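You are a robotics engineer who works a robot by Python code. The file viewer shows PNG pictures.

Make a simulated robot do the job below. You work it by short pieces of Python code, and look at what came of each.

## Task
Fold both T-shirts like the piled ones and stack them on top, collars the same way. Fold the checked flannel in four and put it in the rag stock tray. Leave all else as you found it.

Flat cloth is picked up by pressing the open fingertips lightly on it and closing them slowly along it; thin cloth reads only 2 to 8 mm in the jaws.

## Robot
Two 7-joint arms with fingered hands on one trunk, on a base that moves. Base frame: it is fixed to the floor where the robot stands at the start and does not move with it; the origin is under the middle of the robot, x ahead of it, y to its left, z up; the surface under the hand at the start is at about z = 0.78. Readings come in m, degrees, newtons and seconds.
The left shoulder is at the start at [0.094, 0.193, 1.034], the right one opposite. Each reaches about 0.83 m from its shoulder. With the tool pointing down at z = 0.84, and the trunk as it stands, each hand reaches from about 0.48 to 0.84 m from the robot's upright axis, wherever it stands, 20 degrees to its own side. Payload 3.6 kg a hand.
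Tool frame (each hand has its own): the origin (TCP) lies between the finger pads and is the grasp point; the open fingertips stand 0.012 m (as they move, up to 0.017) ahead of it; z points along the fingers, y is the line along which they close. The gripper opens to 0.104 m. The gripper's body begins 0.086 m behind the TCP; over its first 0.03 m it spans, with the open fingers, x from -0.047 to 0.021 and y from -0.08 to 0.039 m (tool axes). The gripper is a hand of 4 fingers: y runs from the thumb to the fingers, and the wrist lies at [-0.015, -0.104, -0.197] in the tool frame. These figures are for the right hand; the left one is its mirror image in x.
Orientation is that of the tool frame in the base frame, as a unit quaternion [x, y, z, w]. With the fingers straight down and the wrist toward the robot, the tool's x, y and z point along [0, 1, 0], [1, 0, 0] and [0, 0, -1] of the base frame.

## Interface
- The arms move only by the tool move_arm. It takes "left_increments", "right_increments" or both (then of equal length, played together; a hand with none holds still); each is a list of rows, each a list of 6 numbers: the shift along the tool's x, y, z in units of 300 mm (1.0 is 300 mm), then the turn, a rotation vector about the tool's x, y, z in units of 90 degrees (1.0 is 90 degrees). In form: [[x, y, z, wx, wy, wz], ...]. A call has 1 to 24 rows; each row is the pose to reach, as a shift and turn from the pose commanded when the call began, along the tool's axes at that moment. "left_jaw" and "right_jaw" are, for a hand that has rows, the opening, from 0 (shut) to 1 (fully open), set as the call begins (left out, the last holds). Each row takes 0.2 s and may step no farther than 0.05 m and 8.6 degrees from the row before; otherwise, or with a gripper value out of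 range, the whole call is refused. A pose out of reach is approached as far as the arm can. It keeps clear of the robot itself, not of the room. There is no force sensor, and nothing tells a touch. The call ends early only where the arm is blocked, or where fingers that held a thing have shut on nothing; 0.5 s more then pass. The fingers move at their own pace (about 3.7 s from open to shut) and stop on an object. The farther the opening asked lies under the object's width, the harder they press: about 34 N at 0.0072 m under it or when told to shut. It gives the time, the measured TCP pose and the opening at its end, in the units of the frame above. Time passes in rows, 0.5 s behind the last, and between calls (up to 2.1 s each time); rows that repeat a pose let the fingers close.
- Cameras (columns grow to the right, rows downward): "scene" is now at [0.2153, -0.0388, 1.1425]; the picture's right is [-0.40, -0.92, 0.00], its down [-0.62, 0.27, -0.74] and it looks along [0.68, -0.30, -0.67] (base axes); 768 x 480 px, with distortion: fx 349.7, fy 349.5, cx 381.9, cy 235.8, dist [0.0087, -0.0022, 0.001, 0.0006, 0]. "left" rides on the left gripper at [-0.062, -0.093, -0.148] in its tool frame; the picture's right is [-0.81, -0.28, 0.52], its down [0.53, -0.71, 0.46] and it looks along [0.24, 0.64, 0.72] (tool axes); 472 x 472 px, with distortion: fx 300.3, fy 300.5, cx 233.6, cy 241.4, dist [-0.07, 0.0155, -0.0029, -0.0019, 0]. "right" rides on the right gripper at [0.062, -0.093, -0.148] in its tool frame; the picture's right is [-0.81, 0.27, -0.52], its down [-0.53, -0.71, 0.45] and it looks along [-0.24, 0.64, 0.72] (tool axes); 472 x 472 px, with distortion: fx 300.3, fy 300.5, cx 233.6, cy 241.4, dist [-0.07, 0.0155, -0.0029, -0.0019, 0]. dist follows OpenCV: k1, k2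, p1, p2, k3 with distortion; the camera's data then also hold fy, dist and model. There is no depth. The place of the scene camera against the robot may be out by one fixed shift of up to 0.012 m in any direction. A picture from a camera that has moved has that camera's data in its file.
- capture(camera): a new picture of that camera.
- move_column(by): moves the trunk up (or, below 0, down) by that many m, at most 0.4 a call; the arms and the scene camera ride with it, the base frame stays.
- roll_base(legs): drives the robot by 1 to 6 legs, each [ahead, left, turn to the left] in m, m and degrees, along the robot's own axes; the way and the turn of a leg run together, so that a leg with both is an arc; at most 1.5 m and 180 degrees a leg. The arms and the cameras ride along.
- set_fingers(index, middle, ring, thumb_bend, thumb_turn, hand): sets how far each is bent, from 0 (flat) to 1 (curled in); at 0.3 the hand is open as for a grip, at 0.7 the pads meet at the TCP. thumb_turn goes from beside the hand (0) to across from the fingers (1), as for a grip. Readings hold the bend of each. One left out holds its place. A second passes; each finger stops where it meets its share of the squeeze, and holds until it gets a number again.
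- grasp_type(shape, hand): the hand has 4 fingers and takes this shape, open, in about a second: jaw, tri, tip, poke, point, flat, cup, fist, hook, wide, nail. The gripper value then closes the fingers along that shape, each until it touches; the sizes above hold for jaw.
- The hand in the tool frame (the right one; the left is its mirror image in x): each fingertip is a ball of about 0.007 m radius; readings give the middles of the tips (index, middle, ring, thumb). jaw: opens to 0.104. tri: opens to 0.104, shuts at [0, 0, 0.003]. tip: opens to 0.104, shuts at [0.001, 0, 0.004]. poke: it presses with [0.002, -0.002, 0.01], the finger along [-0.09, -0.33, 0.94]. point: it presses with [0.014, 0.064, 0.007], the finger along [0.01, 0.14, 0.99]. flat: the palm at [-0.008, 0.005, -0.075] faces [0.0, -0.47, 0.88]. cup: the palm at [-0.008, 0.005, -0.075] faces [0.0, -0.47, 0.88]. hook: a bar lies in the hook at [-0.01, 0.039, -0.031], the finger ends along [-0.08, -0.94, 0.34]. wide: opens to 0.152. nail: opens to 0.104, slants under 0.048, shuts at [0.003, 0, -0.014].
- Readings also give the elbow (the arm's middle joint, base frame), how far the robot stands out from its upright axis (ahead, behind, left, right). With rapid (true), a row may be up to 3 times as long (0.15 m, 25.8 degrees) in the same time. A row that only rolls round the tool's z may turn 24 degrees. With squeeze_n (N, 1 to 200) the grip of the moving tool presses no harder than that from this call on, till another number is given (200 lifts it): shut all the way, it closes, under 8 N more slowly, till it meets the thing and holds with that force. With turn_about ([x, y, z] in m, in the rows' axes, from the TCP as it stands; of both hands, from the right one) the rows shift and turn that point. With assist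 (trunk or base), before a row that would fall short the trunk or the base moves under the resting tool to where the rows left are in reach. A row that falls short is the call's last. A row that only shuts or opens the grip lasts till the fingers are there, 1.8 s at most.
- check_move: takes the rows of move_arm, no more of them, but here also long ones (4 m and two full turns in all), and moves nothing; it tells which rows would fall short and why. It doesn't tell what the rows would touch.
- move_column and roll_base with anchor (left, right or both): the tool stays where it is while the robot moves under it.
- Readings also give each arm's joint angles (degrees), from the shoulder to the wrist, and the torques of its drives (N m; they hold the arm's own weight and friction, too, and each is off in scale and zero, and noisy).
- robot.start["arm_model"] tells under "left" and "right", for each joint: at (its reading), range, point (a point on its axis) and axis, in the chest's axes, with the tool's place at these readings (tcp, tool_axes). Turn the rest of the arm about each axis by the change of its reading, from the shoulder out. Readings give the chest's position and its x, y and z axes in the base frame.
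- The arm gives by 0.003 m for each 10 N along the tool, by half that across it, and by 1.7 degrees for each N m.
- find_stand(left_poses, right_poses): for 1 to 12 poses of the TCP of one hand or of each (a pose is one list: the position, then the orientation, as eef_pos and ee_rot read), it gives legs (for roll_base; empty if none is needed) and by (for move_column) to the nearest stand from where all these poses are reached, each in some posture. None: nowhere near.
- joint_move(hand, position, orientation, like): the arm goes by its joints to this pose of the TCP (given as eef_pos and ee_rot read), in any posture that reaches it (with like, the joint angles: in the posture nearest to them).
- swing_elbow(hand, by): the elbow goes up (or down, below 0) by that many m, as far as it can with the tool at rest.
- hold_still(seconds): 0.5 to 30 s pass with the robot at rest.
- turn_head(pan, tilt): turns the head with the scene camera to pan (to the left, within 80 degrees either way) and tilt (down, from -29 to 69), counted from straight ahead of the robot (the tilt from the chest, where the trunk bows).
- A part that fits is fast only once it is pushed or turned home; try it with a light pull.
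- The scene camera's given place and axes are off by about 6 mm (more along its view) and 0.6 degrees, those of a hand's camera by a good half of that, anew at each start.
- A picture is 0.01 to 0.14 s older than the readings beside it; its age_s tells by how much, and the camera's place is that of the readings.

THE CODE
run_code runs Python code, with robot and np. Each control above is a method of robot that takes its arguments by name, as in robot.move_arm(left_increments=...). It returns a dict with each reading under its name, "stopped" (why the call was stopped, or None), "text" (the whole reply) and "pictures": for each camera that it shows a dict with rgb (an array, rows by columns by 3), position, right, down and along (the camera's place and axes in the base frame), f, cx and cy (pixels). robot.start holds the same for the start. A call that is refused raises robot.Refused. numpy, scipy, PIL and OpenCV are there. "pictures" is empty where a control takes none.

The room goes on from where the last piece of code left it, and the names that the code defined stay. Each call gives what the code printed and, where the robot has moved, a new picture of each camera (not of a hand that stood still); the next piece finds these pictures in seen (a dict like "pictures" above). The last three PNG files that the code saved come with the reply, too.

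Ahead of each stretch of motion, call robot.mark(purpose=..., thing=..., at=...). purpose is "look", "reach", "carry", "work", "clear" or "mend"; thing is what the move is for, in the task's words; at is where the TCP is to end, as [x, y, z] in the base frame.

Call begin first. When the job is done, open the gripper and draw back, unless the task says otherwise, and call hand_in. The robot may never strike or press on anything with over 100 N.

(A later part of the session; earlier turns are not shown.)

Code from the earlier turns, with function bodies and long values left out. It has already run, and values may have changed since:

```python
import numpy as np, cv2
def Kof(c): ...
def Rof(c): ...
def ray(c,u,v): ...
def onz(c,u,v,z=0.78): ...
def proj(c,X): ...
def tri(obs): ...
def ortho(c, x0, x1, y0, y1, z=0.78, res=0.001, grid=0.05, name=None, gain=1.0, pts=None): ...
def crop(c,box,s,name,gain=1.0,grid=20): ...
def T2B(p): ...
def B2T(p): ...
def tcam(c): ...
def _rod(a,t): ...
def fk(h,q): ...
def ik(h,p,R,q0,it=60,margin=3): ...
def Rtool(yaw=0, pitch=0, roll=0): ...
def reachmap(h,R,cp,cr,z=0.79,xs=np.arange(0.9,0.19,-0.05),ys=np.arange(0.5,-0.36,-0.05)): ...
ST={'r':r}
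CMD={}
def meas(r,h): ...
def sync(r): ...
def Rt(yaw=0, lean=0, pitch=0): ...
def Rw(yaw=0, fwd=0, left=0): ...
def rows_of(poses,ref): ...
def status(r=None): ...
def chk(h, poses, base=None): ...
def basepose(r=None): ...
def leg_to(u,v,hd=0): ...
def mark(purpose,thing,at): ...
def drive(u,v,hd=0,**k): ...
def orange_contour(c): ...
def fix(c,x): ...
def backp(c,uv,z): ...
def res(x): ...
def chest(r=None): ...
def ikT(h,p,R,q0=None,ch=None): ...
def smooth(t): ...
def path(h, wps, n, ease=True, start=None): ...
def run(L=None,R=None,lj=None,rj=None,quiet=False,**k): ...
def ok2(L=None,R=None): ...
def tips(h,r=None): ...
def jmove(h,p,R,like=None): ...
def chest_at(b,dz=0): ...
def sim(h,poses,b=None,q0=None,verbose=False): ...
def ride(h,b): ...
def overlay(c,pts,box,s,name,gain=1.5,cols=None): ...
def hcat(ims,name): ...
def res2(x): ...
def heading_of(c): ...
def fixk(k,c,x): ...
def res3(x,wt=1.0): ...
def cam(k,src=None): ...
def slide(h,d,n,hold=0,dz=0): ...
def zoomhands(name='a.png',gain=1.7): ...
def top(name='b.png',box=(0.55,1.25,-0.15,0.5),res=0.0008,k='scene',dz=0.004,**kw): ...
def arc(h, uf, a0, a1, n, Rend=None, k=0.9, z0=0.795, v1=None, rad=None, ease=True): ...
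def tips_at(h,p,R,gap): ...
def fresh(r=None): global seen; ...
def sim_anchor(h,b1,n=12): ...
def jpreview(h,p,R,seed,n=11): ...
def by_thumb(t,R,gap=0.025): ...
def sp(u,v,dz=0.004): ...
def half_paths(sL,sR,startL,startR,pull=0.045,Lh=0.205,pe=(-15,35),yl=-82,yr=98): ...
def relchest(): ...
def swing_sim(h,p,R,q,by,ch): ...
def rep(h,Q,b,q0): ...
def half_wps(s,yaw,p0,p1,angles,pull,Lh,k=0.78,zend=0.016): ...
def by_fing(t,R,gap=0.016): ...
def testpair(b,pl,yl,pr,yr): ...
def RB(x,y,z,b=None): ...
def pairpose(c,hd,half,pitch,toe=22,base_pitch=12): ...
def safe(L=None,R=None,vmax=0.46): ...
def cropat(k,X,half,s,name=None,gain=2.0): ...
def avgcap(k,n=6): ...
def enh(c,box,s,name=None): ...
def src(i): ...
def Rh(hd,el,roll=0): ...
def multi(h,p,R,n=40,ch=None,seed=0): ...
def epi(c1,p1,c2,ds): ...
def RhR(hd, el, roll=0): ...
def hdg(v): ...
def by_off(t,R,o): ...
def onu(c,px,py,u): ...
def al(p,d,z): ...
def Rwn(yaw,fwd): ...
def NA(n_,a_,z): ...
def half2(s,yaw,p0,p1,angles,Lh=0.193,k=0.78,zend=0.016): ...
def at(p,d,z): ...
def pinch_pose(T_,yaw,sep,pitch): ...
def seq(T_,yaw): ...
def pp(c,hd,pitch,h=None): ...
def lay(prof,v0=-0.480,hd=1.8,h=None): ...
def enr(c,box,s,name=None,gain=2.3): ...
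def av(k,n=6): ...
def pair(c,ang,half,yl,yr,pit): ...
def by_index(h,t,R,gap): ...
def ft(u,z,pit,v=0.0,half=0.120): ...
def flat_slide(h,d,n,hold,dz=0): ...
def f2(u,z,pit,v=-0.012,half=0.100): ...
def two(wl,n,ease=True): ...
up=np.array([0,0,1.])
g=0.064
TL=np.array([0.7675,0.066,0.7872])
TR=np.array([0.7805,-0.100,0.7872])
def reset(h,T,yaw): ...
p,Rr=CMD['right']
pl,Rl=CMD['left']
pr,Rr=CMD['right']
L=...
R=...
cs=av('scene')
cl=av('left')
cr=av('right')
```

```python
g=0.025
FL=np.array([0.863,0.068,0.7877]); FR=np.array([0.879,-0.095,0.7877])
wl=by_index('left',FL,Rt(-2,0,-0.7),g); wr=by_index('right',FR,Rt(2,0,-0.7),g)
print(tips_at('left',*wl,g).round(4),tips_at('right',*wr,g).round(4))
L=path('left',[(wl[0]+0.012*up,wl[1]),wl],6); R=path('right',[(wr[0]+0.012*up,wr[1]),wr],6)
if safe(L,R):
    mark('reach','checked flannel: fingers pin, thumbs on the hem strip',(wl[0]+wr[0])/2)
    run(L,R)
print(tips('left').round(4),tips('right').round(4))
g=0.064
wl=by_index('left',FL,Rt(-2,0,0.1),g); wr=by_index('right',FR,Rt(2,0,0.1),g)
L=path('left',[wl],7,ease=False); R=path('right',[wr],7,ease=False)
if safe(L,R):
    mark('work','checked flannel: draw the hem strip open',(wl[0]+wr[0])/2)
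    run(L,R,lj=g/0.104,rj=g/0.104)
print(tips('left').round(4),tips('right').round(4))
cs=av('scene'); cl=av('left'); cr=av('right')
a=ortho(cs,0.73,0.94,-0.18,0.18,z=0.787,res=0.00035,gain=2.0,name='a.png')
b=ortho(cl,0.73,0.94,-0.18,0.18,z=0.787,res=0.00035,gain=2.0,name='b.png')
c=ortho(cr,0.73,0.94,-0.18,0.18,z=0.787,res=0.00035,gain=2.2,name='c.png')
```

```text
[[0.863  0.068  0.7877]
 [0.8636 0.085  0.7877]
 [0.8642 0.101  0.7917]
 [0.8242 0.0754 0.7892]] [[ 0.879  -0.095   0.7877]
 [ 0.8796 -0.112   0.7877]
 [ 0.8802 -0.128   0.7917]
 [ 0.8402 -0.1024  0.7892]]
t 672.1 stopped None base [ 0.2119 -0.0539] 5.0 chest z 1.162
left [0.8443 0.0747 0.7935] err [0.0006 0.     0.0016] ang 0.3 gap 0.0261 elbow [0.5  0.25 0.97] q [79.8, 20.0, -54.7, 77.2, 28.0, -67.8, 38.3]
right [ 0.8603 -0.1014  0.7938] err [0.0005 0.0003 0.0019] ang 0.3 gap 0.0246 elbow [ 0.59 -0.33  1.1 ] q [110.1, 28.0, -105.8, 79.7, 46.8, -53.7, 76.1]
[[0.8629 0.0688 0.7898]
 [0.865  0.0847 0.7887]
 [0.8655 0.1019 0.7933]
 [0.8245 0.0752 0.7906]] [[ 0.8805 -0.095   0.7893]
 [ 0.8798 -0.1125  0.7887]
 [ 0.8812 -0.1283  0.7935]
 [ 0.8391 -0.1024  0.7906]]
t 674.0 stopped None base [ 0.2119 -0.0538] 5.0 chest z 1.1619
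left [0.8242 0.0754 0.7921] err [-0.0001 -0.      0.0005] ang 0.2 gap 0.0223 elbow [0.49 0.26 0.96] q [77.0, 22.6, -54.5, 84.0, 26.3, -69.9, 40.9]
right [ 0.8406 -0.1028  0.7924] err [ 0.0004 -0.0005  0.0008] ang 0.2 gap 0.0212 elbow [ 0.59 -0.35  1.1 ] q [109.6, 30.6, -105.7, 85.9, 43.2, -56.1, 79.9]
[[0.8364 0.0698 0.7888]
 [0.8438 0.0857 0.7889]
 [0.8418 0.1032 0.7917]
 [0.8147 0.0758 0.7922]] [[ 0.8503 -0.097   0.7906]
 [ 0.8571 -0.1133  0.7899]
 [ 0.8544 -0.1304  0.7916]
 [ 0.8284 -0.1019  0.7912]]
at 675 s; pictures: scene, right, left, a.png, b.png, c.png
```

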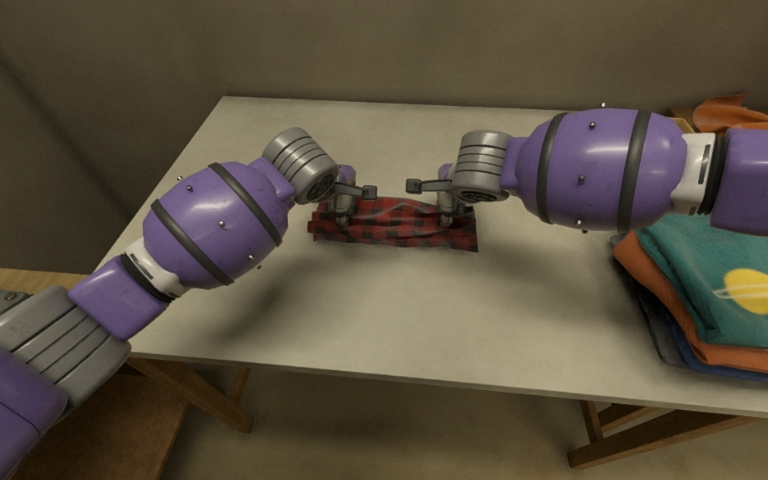

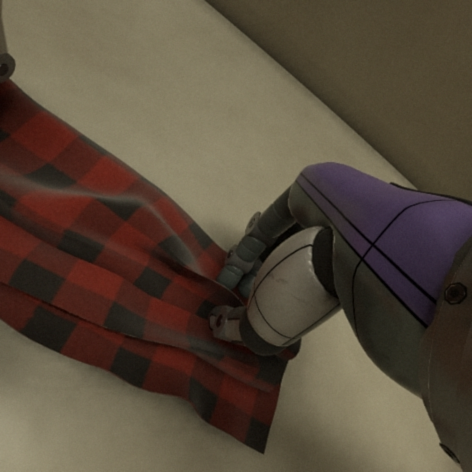

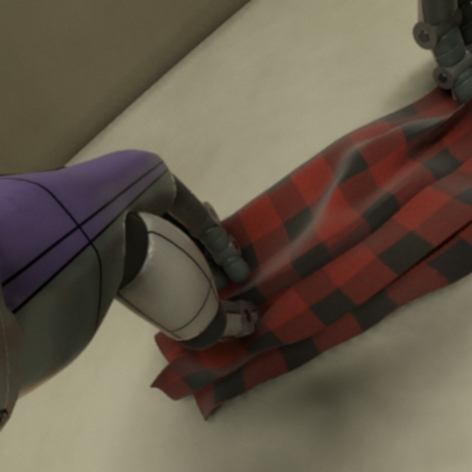

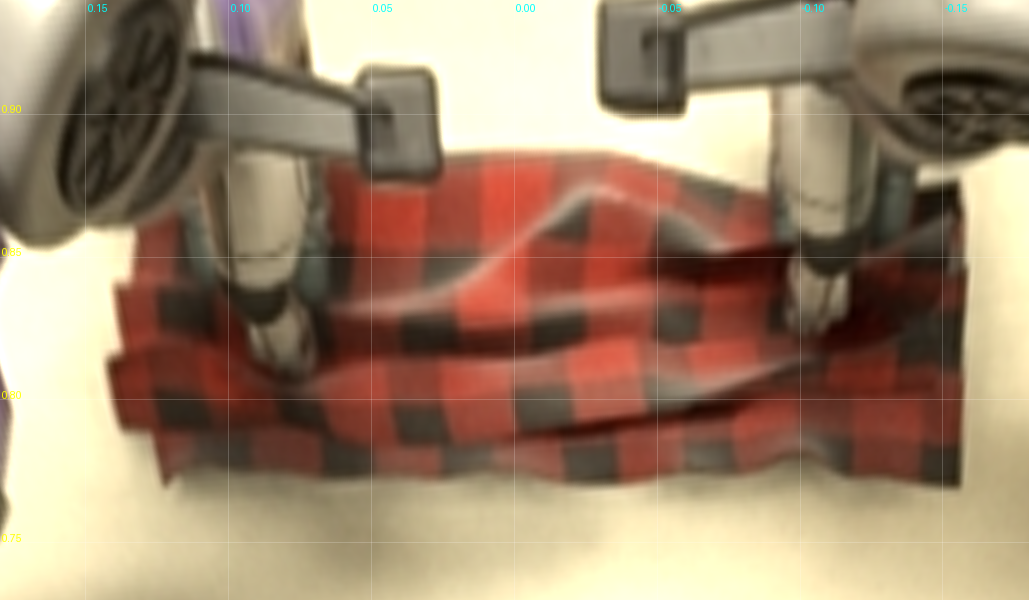

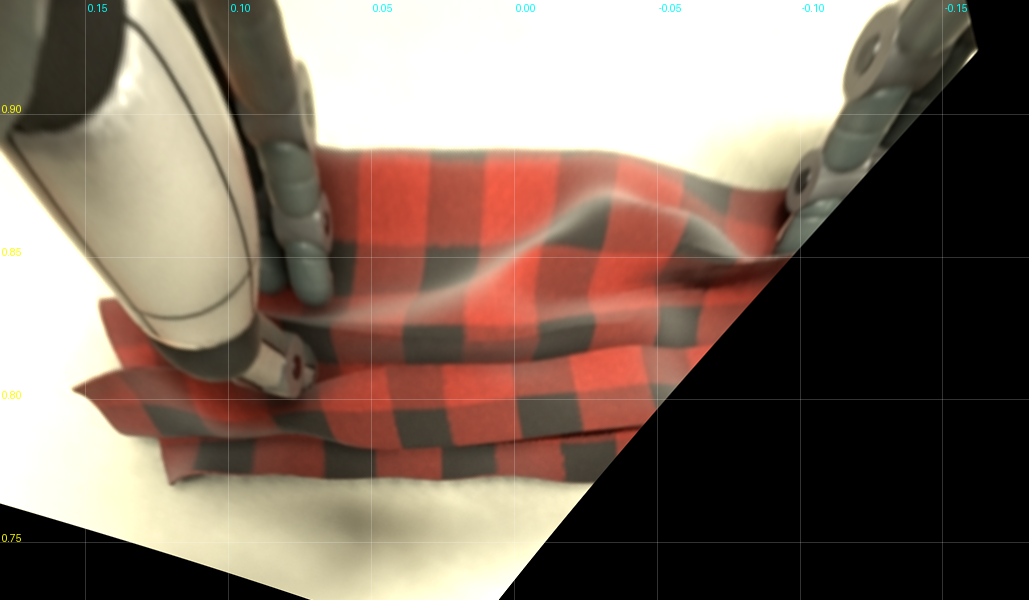

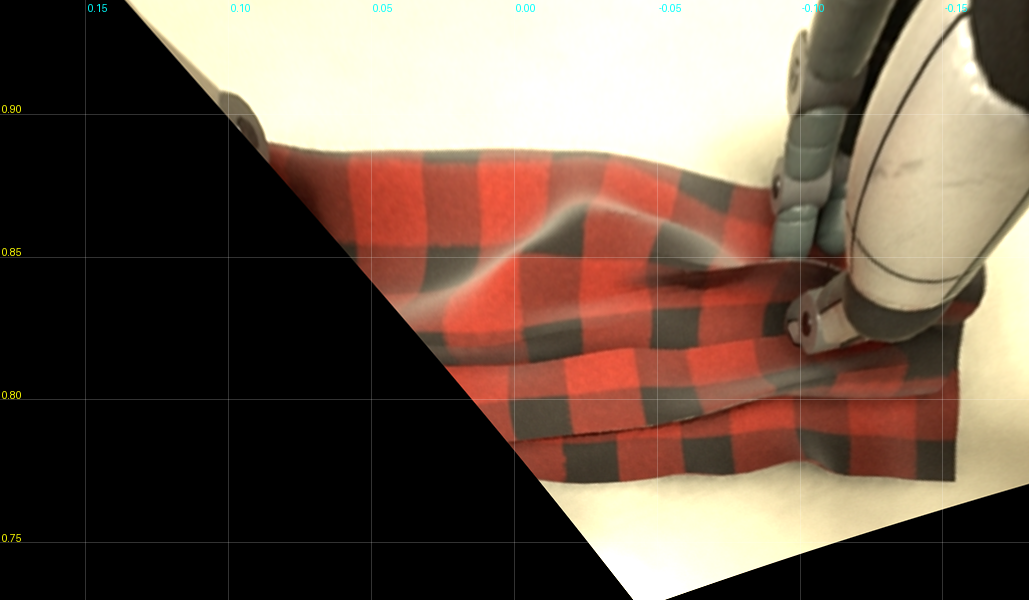

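```python
print(ST['r']['text'])
r=robot.capture(camera='left'); print(r['text'][:1500])
enr(av('left'),(120,150,360,420),3.5,'b.png',gain=2.2); enr(av('right'),(120,150,360,420),3.5,'c.png',gain=2.4)
```

```text
time_s: 674.0
left_eef_pos: [0.8241, -0.0761, 0.7921]
left_ee_rot: [0.78, 0.625, -0.001, 0.0]
left_finger_gap: 0.0223
left_shape: jaw
left_bend: [0.67, 0.62, 0.64, 0.63, 1.0]
left_fingertips: [[-0.0051, 0.0124, 0.0033], [0.0111, 0.0192, 0.0032], [0.0285, 0.0166, 0.0003], [0.0001, -0.0095, -0.0001]]
left_joint angles: [77.0, 22.6, -54.5, 84.0, 26.3, -69.9, 40.9]
left_joint torques: [18.32, 0.62, 4.08, 4.07, -0.15, 0.27, -0.24]
left_elbow: [0.5279, 0.171, 0.964]
right_eef_pos: [0.8078, -0.2543, 0.7924]
right_ee_rot: [0.758, 0.653, -0.001, 0.001]
right_finger_gap: 0.0212
right_shape: jaw
right_bend: [0.7, 0.64, 0.65, 0.62, 1.0]
right_fingertips: [[0.0055, 0.0099, 0.0018], [-0.011, 0.0161, 0.0025], [-0.028, 0.0128, 0.0009], [0.0014, -0.0122, 0.0012]]
right_joint angles: [109.6, 30.6, -105.7, 85.9, 43.2, -56.1, 79.9]
right_joint torques: [14.28, 1.75, 6.38, 1.49, -0.16, -0.29, -0.02]
right_elbow: [0.517, -0.448, 1.097]
left joints allow a turn about the tool's z of: [90.0, -80.0]
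right joints allow a turn about the tool's z of: [90.0, -30.0]
trunk travel left (down, up): [-0.385, 0.151]
robot x, y, heading: [0.1986, -0.0915, -5.5]
stands out: [0.68, 0.26, 0.37, 0.4]
chest position: [0.2535, -0.0954, 1.1619]
chest axes: [[0.868, -0.0805, -0.49], [0.0924, 0.9957, 0.0], [0.4879, -0.0453, 0.8717]]
head pan, tilt: [0.1, 50.0]
taken
at 675 s; pictures: b.png, c.png
```

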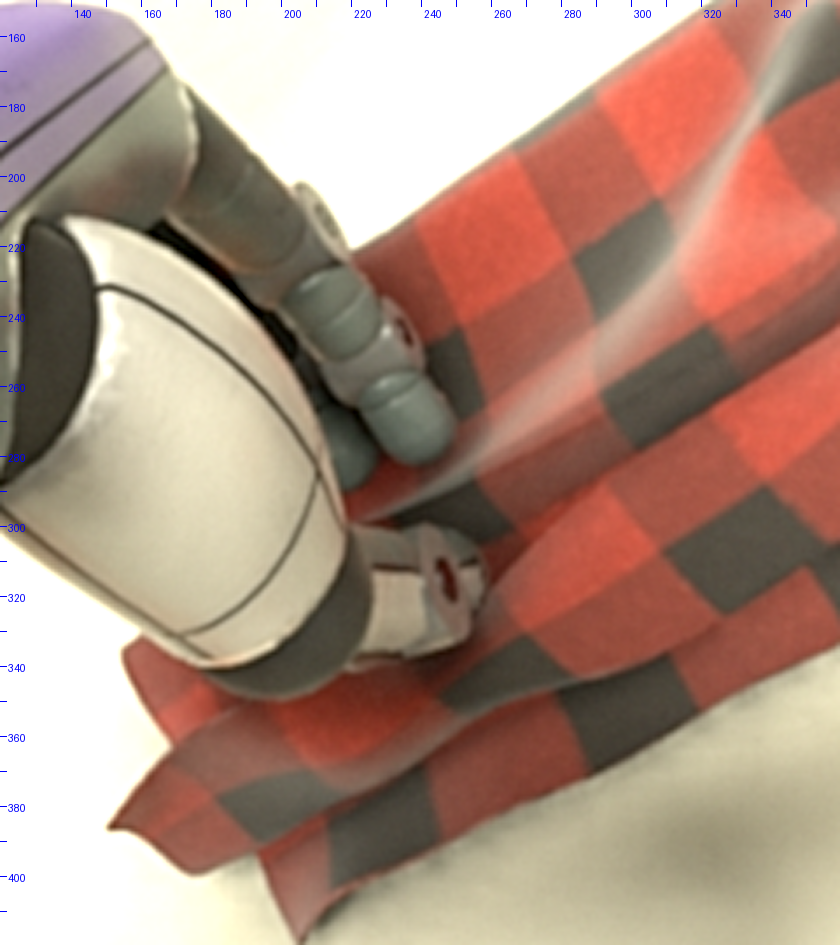

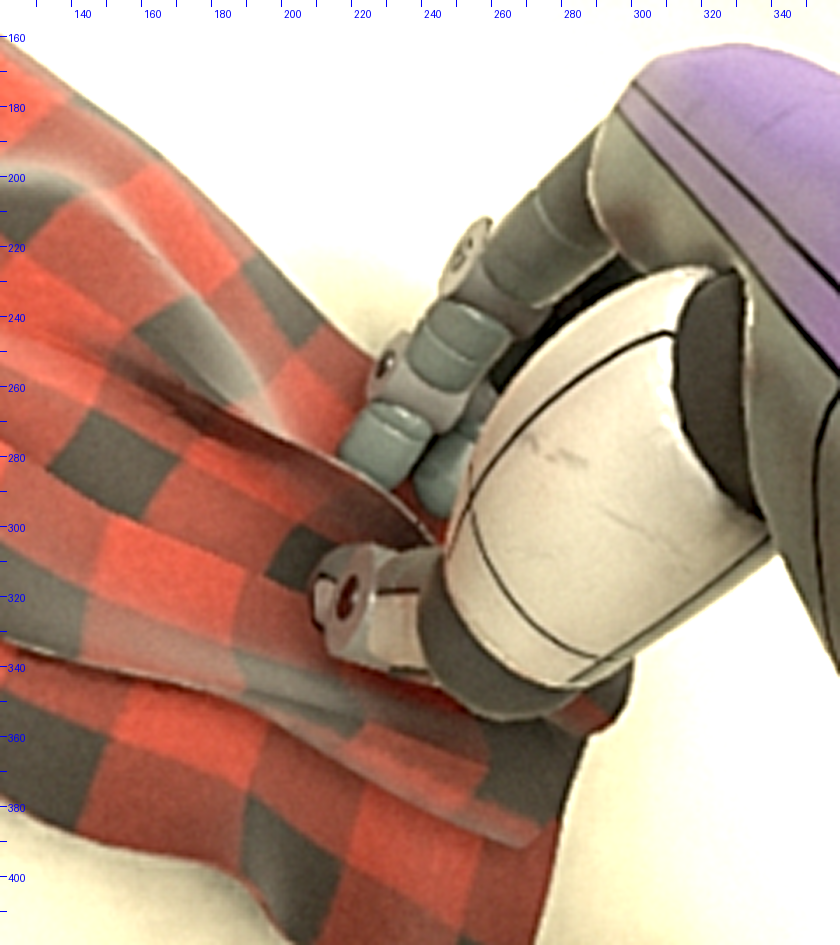

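```python
g=0.064
TL=np.array([0.8135,0.0758,0.7897]); TR=np.array([0.8275,-0.102,0.7897])
wl=by_thumb(TL,Rt(-2,0,-0.6),g); wr=by_thumb(TR,Rt(2,0,-0.6),g)
print(tips_at('left',*wl,g).round(4),tips_at('right',*wr,g).round(4))
L=path('left',[wl],9,ease=False); R=path('right',[wr],9,ease=False)
if safe(L,R):
    mark('mend','checked flannel: draw the pleat out again',(wl[0]+wr[0])/2)
    run(L,R,lj=g/0.104,rj=g/0.104)
print(tips('left').round(4),tips('right').round(4))
def views():
    global cs,cl,cr
    cs=av('scene'); cl=av('left'); cr=av('right')
    ortho(cs,0.73,0.96,-0.18,0.18,z=0.787,res=0.00035,gain=2.0,name='a.png')
    ortho(cl,0.73,0.96,-0.18,0.18,z=0.787,res=0.00035,gain=2.0,name='b.png')
    ortho(cr,0.73,0.96,-0.18,0.18,z=0.787,res=0.00035,gain=2.2,name='c.png')
views()
```

```text
[[0.8912 0.0671 0.7879]
 [0.8918 0.0841 0.7879]
 [0.8924 0.1001 0.7919]
 [0.8135 0.0758 0.7897]] [[ 0.9052 -0.0933  0.7879]
 [ 0.9058 -0.1103  0.7879]
 [ 0.9064 -0.1263  0.7919]
 [ 0.8275 -0.102   0.7897]]
t 676.9 stopped None base [ 0.212  -0.0539] 5.0 chest z 1.1615
left [0.8524 0.0746 0.7929] err [-0.0001  0.0001  0.0006] ang 0.1 gap 0.0203 elbow [0.51 0.25 0.98] q [81.3, 19.3, -55.8, 74.5, 28.8, -66.6, 38.1]
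right [ 0.8667 -0.1007  0.7935] err [ 0.0001 -0.      0.0012] ang 0.1 gap 0.0148 elbow [ 0.6  -0.33  1.1 ] q [110.4, 27.2, -106.2, 77.6, 48.1, -52.6, 75.0]
[[0.866  0.069  0.7905]
 [0.8685 0.0847 0.7884]
 [0.8651 0.1025 0.7922]
 [0.8362 0.0748 0.7909]] [[ 0.8763 -0.0943  0.7892]
 [ 0.8802 -0.1107  0.7896]
 [ 0.8744 -0.1281  0.7929]
 [ 0.8483 -0.1017  0.7907]]
at 677 s; pictures: scene, right, left, a.png, b.png, c.png
```

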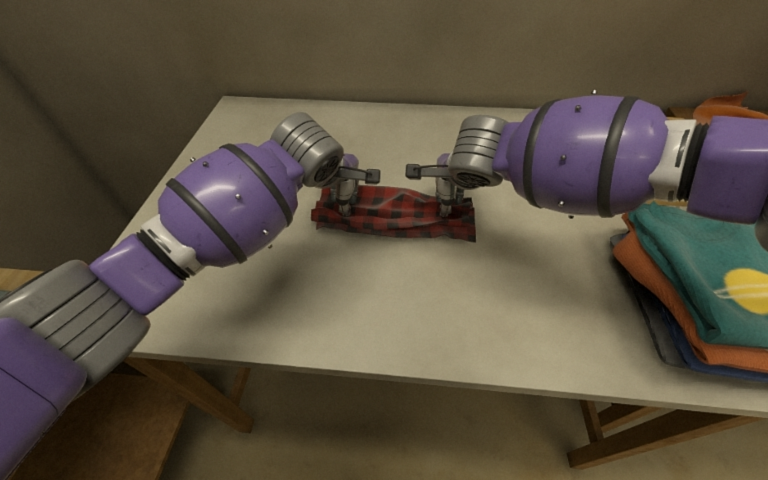

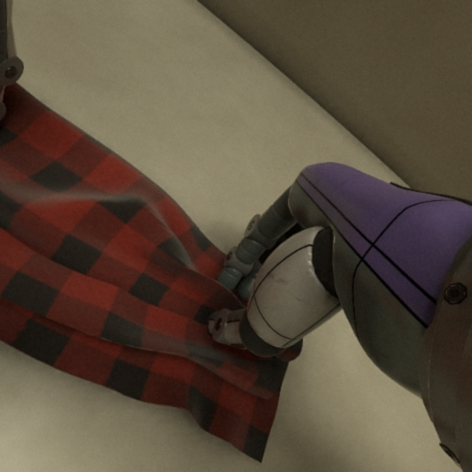

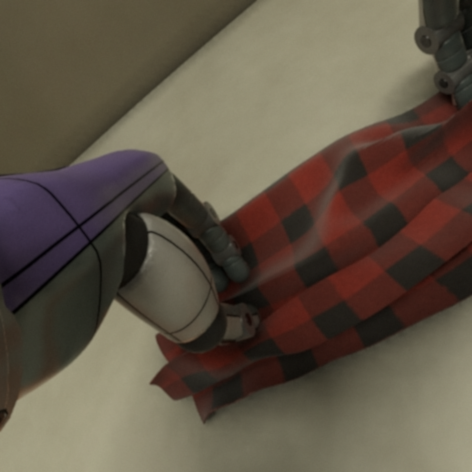

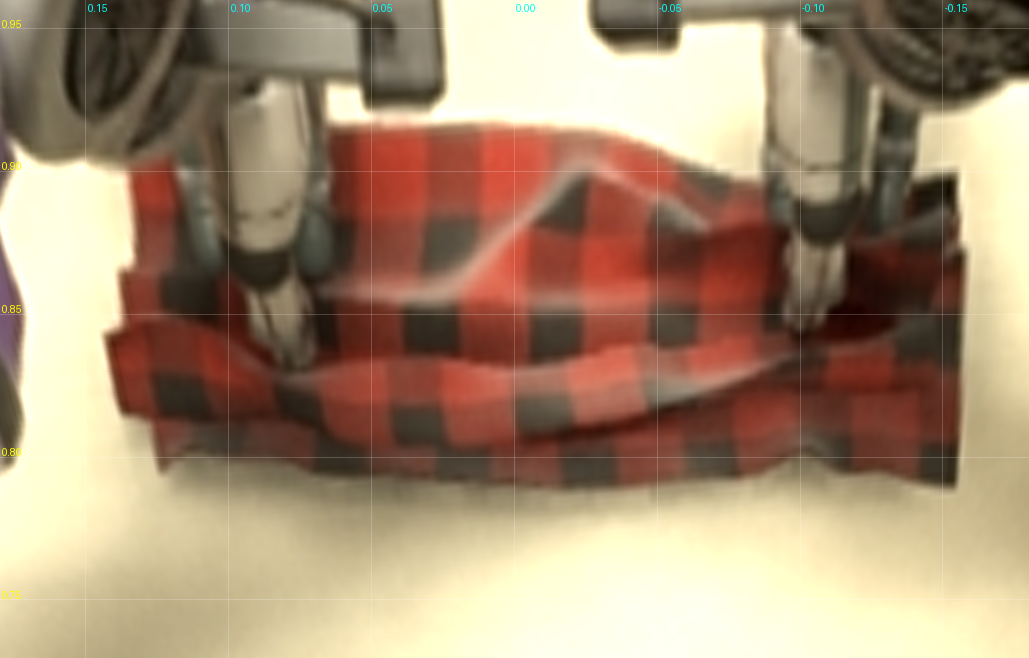

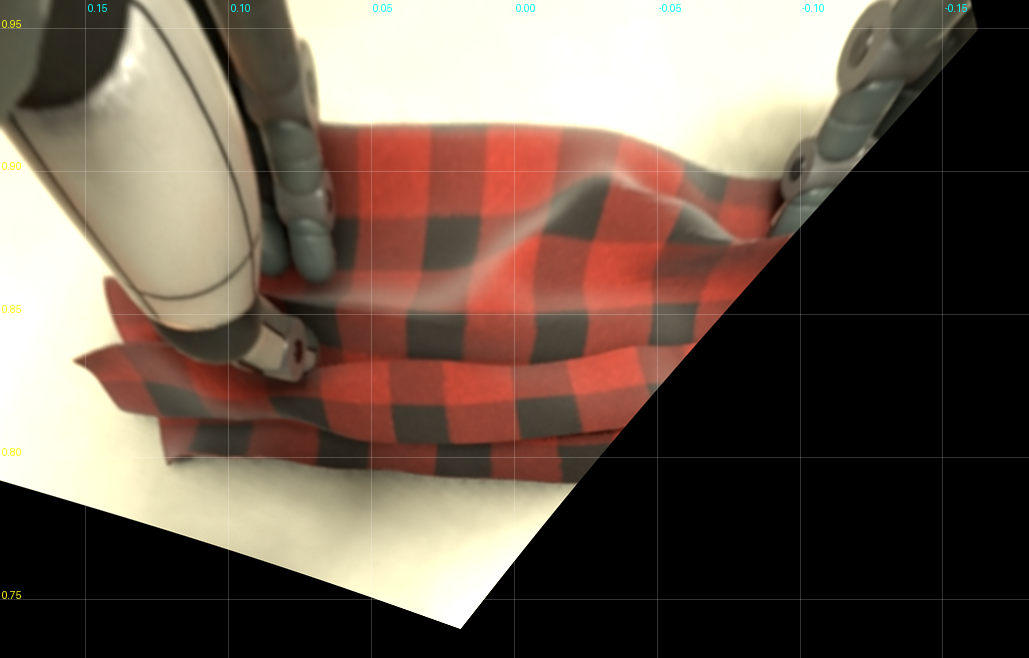

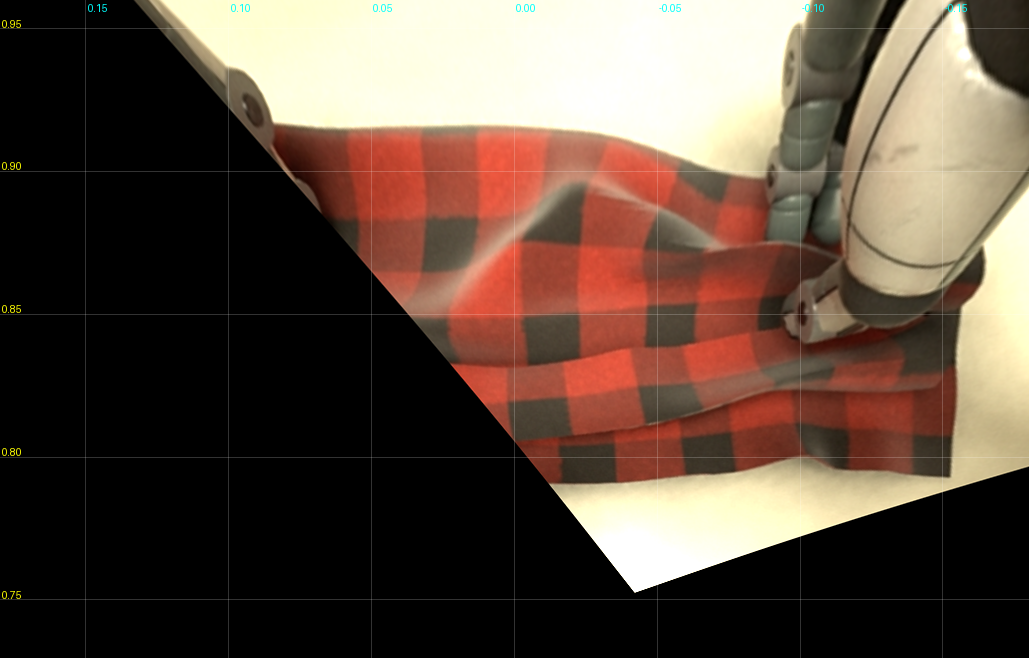

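```python
def vlift(h,dz,n,hold,d=(0,0,0)):
    p,Rm=CMD[h]; return [(p+(np.array(d)+np.array([0,0,dz]))*min(1,(i+1)/n),Rm) for i in range(n+hold)]
L=vlift('left',0.0025,2,4); R=vlift('right',0.0028,2,4)
mark('mend','checked flannel: spread the pleat out',(L[-1][0]+R[-1][0])/2)
run(L,R,lj=0.62,rj=0.62)
print(tips('left').round(4),tips('right').round(4))
views()
```

```text
t 678.1 stopped None base [ 0.212  -0.0539] 5.0 chest z 1.1615
left [0.8534 0.0747 0.7943] err [ 0.0009  0.0002 -0.0005] ang 0.2 gap 0.0655 elbow [0.51 0.25 0.98] q [81.4, 19.2, -55.7, 74.5, 29.0, -66.7, 38.0]
right [ 0.8674 -0.1006  0.7948] err [ 0.0009  0.     -0.0003] ang 0.2 gap 0.0641 elbow [ 0.6  -0.33  1.1 ] q [110.6, 27.3, -106.1, 77.8, 48.1, -52.7, 74.9]
[[0.8915 0.0671 0.7896]
 [0.8951 0.084  0.79  ]
 [0.8925 0.101  0.794 ]
 [0.8138 0.0756 0.7918]] [[ 0.9051 -0.0936  0.7902]
 [ 0.907  -0.1103  0.7896]
 [ 0.9087 -0.1269  0.7949]
 [ 0.8276 -0.1021  0.7923]]
at 678 s; pictures: scene, right, left, a.png, b.png, c.png
```

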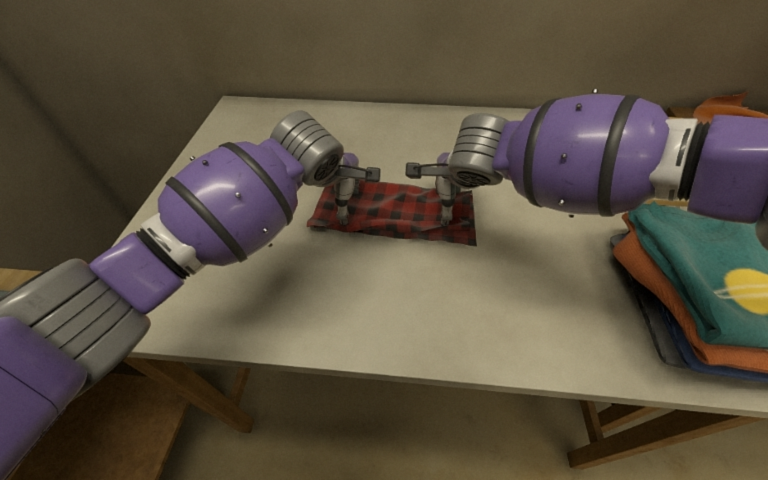

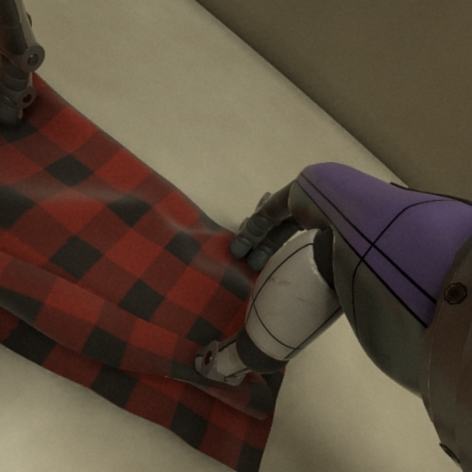

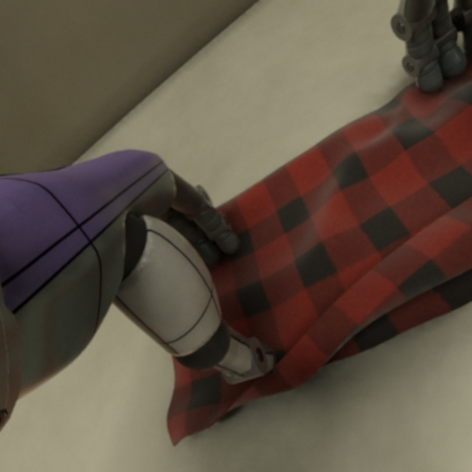

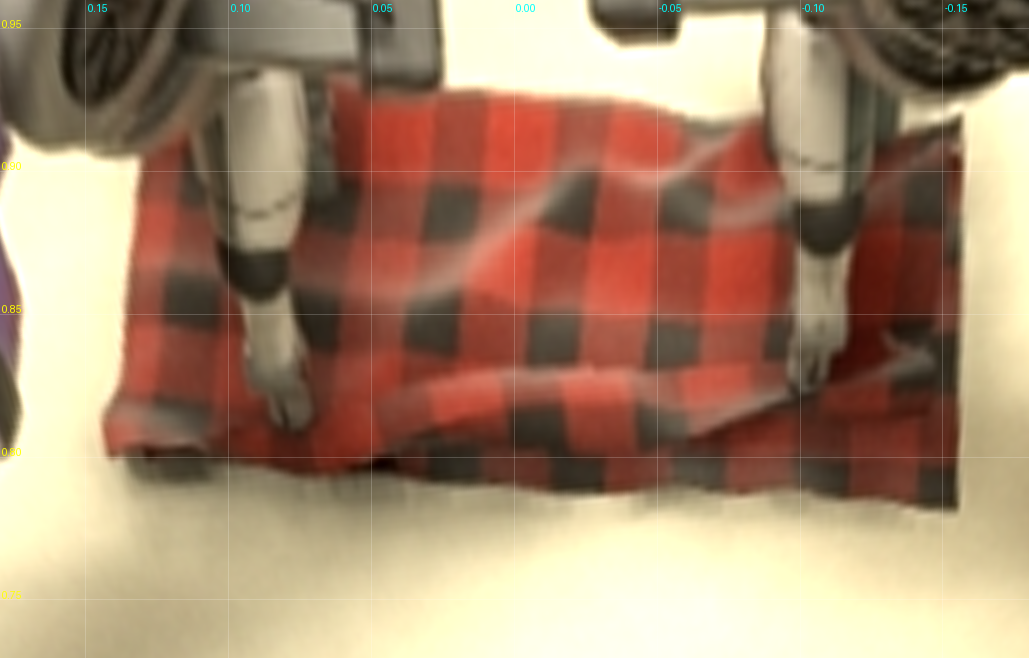

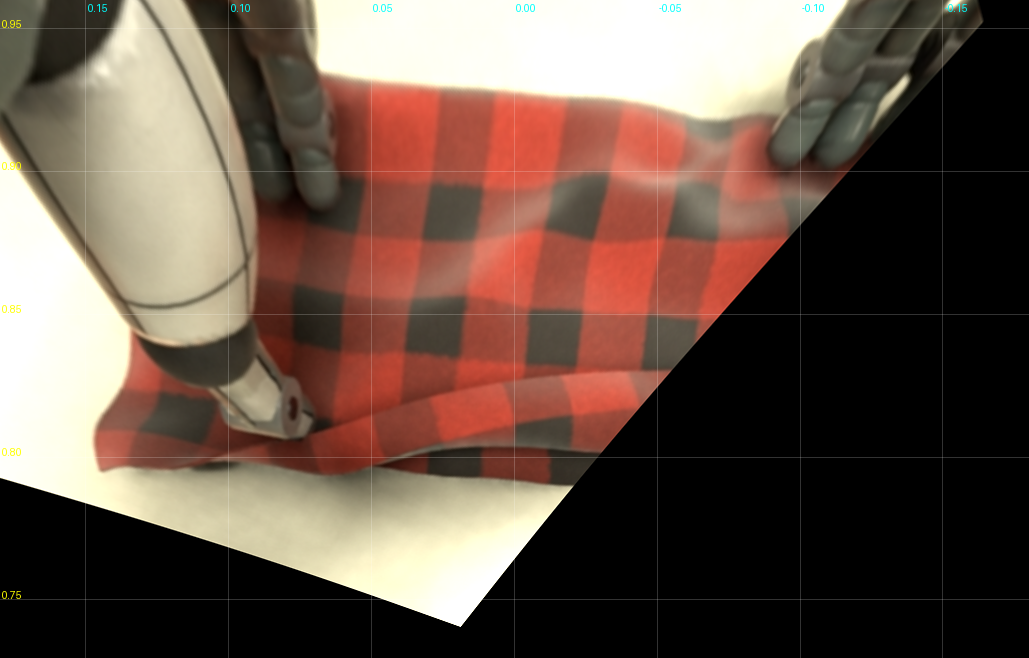

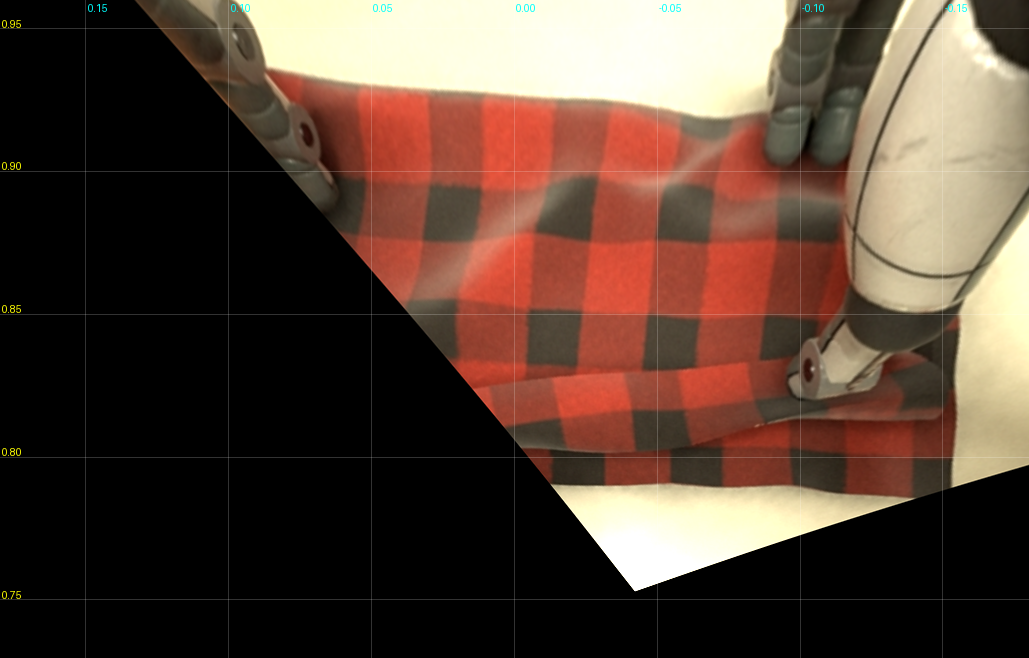

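```python
g=0.102
FL=np.array([0.891,0.0671,0.7893]); FR=np.array([0.905,-0.0936,0.7893])
wl=by_index('left',FL,Rt(-2,0,0.2),g); wr=by_index('right',FR,Rt(2,0,0.5),g)
print(tips_at('left',*wl,g).round(4),tips_at('right',*wr,g).round(4))
L=path('left',[wl],7,ease=False); R=path('right',[wr],7,ease=False)
if safe(L,R):
    mark('work','checked flannel: draw the hem strip open',(wl[0]+wr[0])/2)
    run(L,R,lj=1.0,rj=1.0)
print(tips('left').round(4),tips('right').round(4))
views()
```

```text
[[0.891  0.0671 0.7893]
 [0.8916 0.0841 0.7893]
 [0.8921 0.1001 0.7933]
 [0.7753 0.0771 0.7899]] [[ 0.905  -0.0936  0.7893]
 [ 0.9056 -0.1106  0.7893]
 [ 0.9061 -0.1266  0.7933]
 [ 0.7893 -0.1036  0.7893]]
t 680.0 stopped None base [ 0.2119 -0.0538] 5.0 chest z 1.1615
left [0.8333 0.0752 0.7931] err [0.0001 0.0001 0.    ] ang 0.3 gap 0.0986 elbow [0.49 0.26 0.97] q [78.7, 22.0, -55.6, 81.5, 27.1, -68.7, 40.7]
right [ 0.8475 -0.1017  0.7931] err [ 0.0003 -0.      0.0003] ang 0.3 gap 0.0943 elbow [ 0.59 -0.34  1.1 ] q [110.0, 29.8, -106.1, 84.3, 43.9, -55.1, 79.4]
[[0.891  0.0668 0.7893]
 [0.8937 0.0837 0.7888]
 [0.8942 0.101  0.7927]
 [0.7745 0.0766 0.7908]] [[ 0.9057 -0.0934  0.7906]
 [ 0.9067 -0.1107  0.7897]
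 [ 0.9088 -0.1275  0.793 ]
 [ 0.789  -0.1038  0.7923]]
at 681 s; pictures: scene, right, left, a.png, b.png, c.png
```

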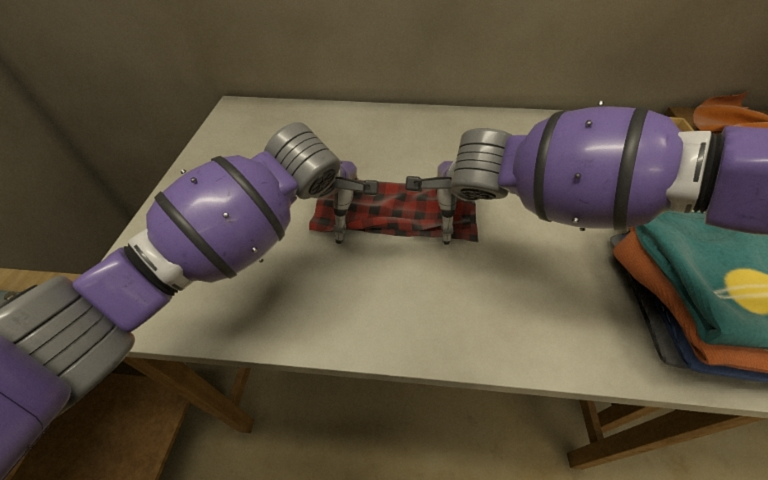

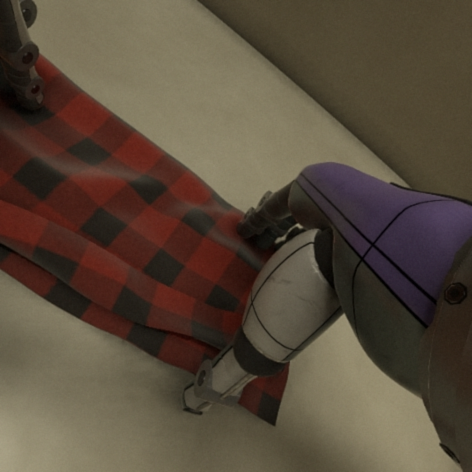

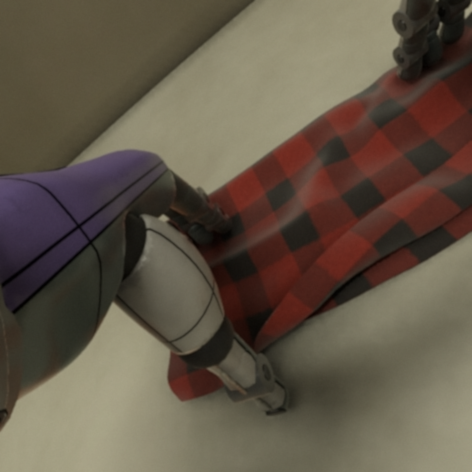

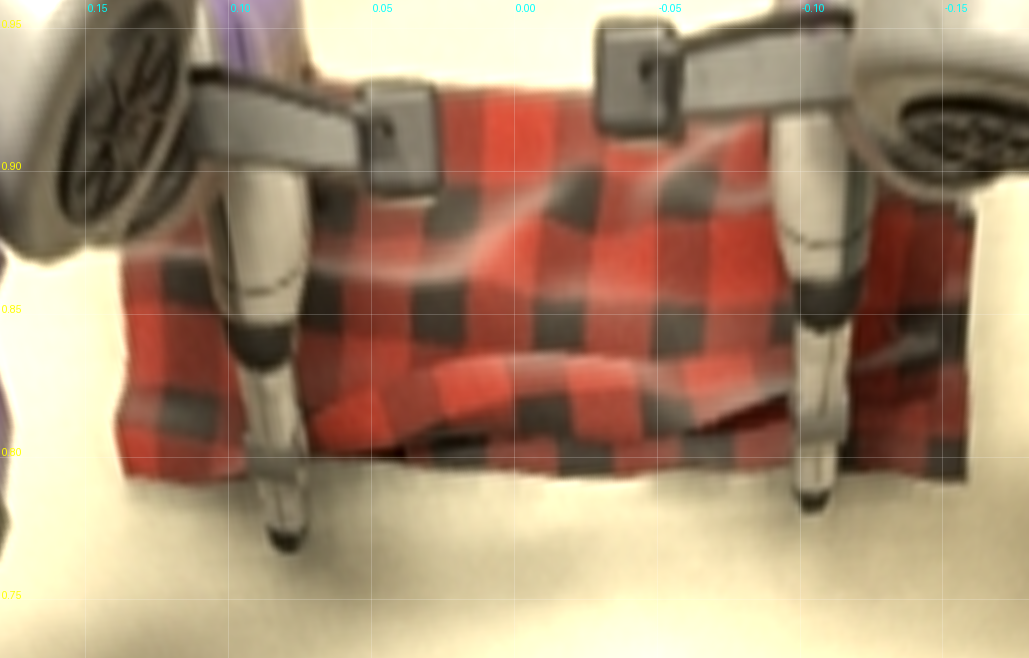

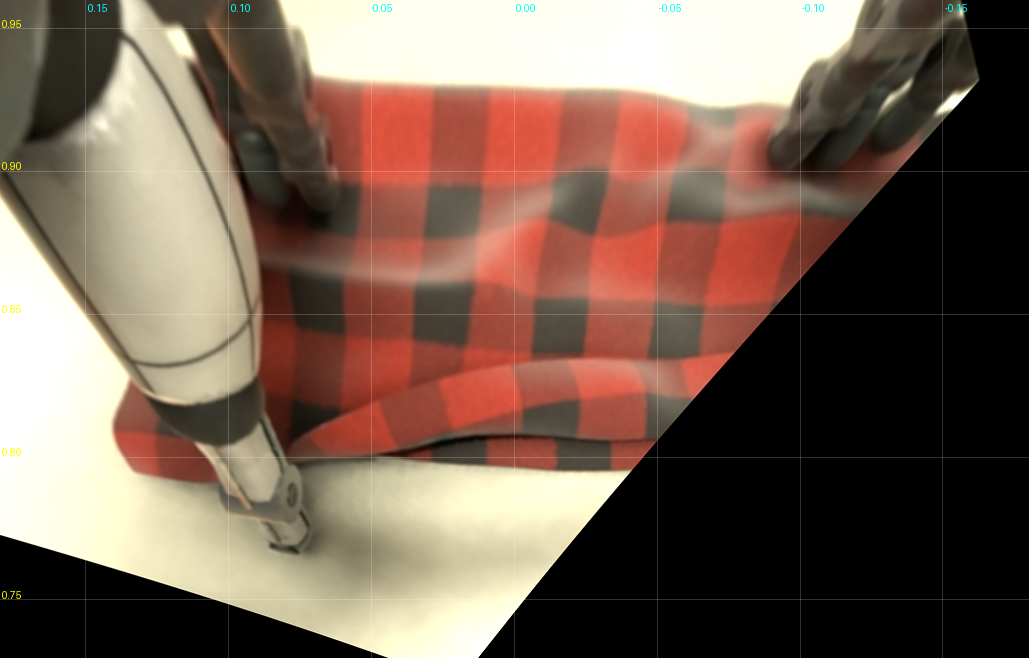

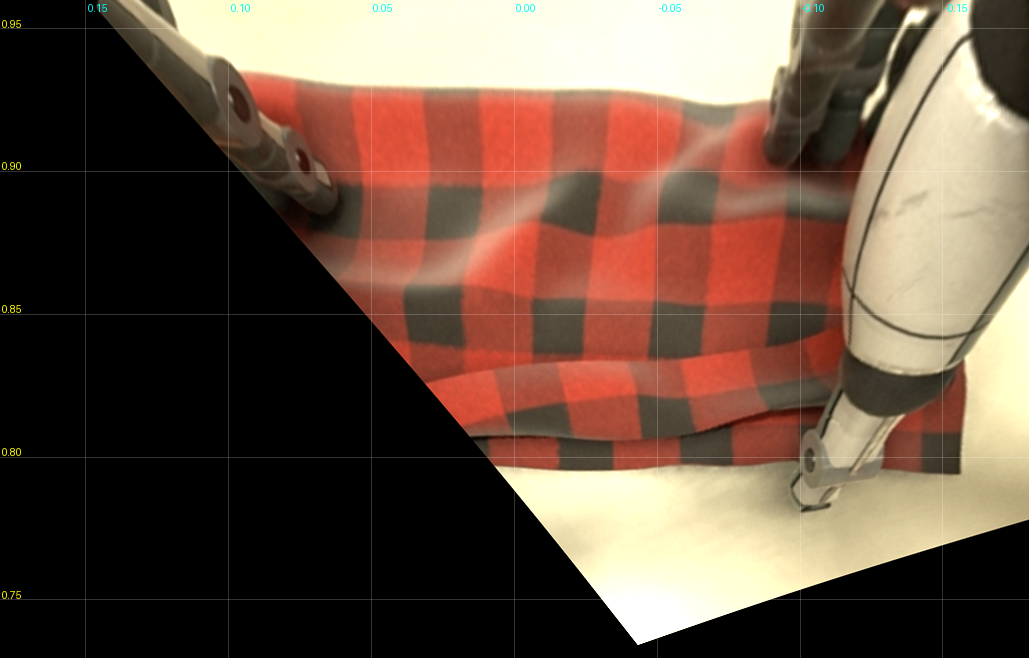

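```python
gl=0.042; gr=0.050
Rl=Rt(-65,0,0); wl=by_index('left',[0.893,0.108,0.7880],Rl,gl)
Rp=Rt(30,4,-9); wr=by_index('right',[0.811,0.086,0.7935],Rp,gr)
print(tips_at('left',*wl,gl).round(4),tips_at('right',*wr,gr).round(4))
pl,Rl0=CMD['left']; pr,Rr0=CMD['right']
L=path('left',[(pl+0.025*up,Rl0),(np.array([0.865,0.125,0.84]),Rt(-40,0,0)),(wl[0]+0.025*up,Rl),wl],20)
R=path('right',[(pr+0.025*up,Rr0),(np.array([0.81,-0.03,0.84]),Rt(18,2,-4)),(wr[0]+0.035*up,Rp),(wr[0]+0.022*up,Rp)],20)
print(safe(L,R))
for h,Q in (('left',L),('right',R)):
    E,EL,q=sim(h,Q); print(h,EL[[0,5,10,15,19]].round(2),q[-1].round(0))
```

```text
[[0.893  0.108  0.788 ]
 [0.9084 0.1152 0.788 ]
 [0.9229 0.1219 0.792 ]
 [0.8748 0.1613 0.789 ]] [[0.811  0.086  0.7935]
 [0.8193 0.0712 0.7923]
 [0.8278 0.0574 0.7952]
 [0.7594 0.0492 0.8041]]
left ik err [0.    0.    0.    0.    0.    0.    0.    0.    0.    0.    0.    0.    0.    0.    0.    0.    0.004 0.007 0.01  0.013]
left hand would fall short: row 17, 18, 19, 20 (row 17: the arm is stretched; short by 0.003 m and 2.0 degrees; the last pose is in reach with the trunk moved by -0.05 m; with assist the robot looks for a place from which the rows are in reach)
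left fingertips at the last pose, as now bent (base frame): [[0.906, -0.086, 0.789], [0.922, -0.083, 0.788], [0.939, -0.079, 0.792], [0.882, 0.029, 0.79]]
right fingertips at the last pose, as now bent (base frame): [[0.838, -0.055, 0.812], [0.845, -0.071, 0.811], [0.851, -0.086, 0.812], [0.732, -0.099, 0.832]]
False
left [[0.5  0.26 0.97]
 [0.5  0.28 0.99]
 [0.51 0.29 1.02]
 [0.56 0.22 1.06]
 [0.56 0.21 1.06]] [103.   4. -48.   5.  87. -67. -85.]
right [[ 0.59 -0.34  1.1 ]
 [ 0.59 -0.35  1.12]
 [ 0.6  -0.31  1.12]
 [ 0.61 -0.25  1.12]
 [ 0.61 -0.24  1.11]] [ 113.   12. -103.   74.   69.  -52.   49.]
at 683 s; pictures: scene
```

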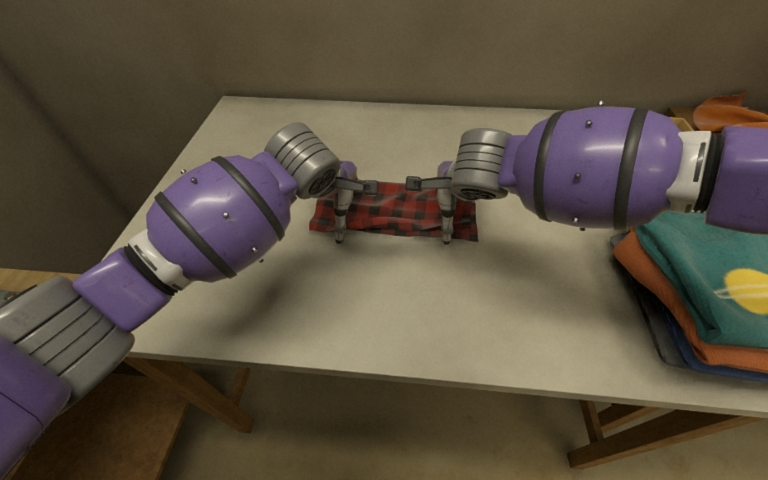

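```python
def plough_wps(z=0.7935):
    return [by_index('right',[u,v,z],Rp,gr) for u,v in [(0.807,0.05),(0.806,0.0),(0.806,-0.05),(0.810,-0.10),(0.815,-0.15),(0.815,-0.18)]]
for b in [(0.30,-0.054,5),(0.30,-0.04,0),(0.30,-0.07,0),(0.33,-0.07,0),(0.30,-0.10,5),(0.30,-0.08,-8)]:
    b=np.array(b,float); print(b)
    s=(np.array([0.833+b[0]-0.212,0.075,0.825]),Rl0)
    L=path('left',[(wl[0]+0.025*up,Rl),wl,(np.array([0.865,0.112,0.80]),Rt(-88,0,0)),(np.array([0.865,0.0,0.90]),Rt(-88,0,0)),(np.array([0.865,-0.13,0.80]),Rt(-88,0,-10))],60,start=s)
    rep('left',L,b,ST['r']['left_joint angles'])
    s=(np.array([0.847+b[0]-0.212,-0.10,0.825]),Rr0)
    R=path('right',[(wr[0]+0.03*up,Rp),wr]+plough_wps(),50,start=s)
    rep('right',R,b,ST['r']['right_joint angles'])
```

```text
[ 0.3   -0.054  5.   ]
l err 0.000 elbow maxv [0.56 0.33 1.  ] minz [0.59 0.27 0.98] q4 45..88 q6 -81..-60 q2 -5..36 end [ 95.  -5. -67.  46.  76. -71. -50.]
r err 0.000 elbow maxv [ 0.7  -0.27  1.1 ] minz [ 0.7  -0.27  1.1 ] q4 88..113 q6 -65..-42 q2 15..59 end [ 117.   60. -114.  114.   60.  -42.   44.]
[ 0.3  -0.04  0.  ]
l err 0.000 elbow maxv [0.57 0.35 1.  ] minz [0.6  0.28 0.98] q4 52..92 q6 -79..-59 q2 1..42 end [ 94.   1. -67.  53.  75. -71. -45.]
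r err 0.000 elbow maxv [ 0.68 -0.27  1.1 ] minz [ 0.68 -0.27  1.1 ] q4 84..110 q6 -63..-41 q2 11..53 end [ 117.   54. -113.  110.   64.  -41.   39.]
[ 0.3  -0.07  0.  ]
l err 0.000 elbow maxv [0.56 0.33 1.01] minz [0.59 0.27 0.98] q4 58..92 q6 -81..-58 q2 6..45 end [ 93.   6. -66.  58.  75. -72. -45.]
r err 0.000 elbow maxv [ 0.68 -0.27  1.09] minz [ 0.68 -0.27  1.09] q4 81..109 q6 -64..-43 q2 6..49 end [ 116.   50. -111.  110.   61.  -44.   45.]
[ 0.33 -0.07  0.  ]
l err 0.000 elbow maxv [0.57 0.34 1.01] minz [0.62 0.27 0.98] q4 69..96 q6 -79..-58 q2 10..49 end [ 90.  11. -68.  70.  74. -72. -38.]
r err 0.000 elbow maxv [ 0.71 -0.27  1.09] minz [ 0.71 -0.27  1.09] q4 81..116 q6 -67..-44 q2 6..52 end [ 117.   52. -114.  117.   56.  -45.   51.]
[ 0.3 -0.1  5. ]
l err 0.000 elbow maxv [0.55 0.3  1.01] minz [0.57 0.25 0.98] q4 54..87 q6 -83..-59 q2 2..40 end [ 93.   2. -66.  54.  76. -73. -50.]
r err 0.000 elbow maxv [ 0.7  -0.27  1.09] minz [ 0.7  -0.27  1.09] q4 84..113 q6 -66..-46 q2 7..52 end [ 115.   53. -111.  113.   57.  -46.   52.]
[ 0.3  -0.08 -8.  ]
l err 0.000 elbow maxv [0.56 0.34 1.03] minz [0.6  0.28 0.99] q4 71..99 q6 -79..-54 q2 20..59 end [ 89.  20. -62.  71.  75. -73. -40.]
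r err 0.000 elbow maxv [ 0.65 -0.26  1.09] minz [ 0.65 -0.27  1.08] q4 70..102 q6 -62..-44 q2 -6..36 end [ 114.   37. -108.  103.   65.  -45.   41.]
at 683 s; pictures: none, as the robot has not moved
```

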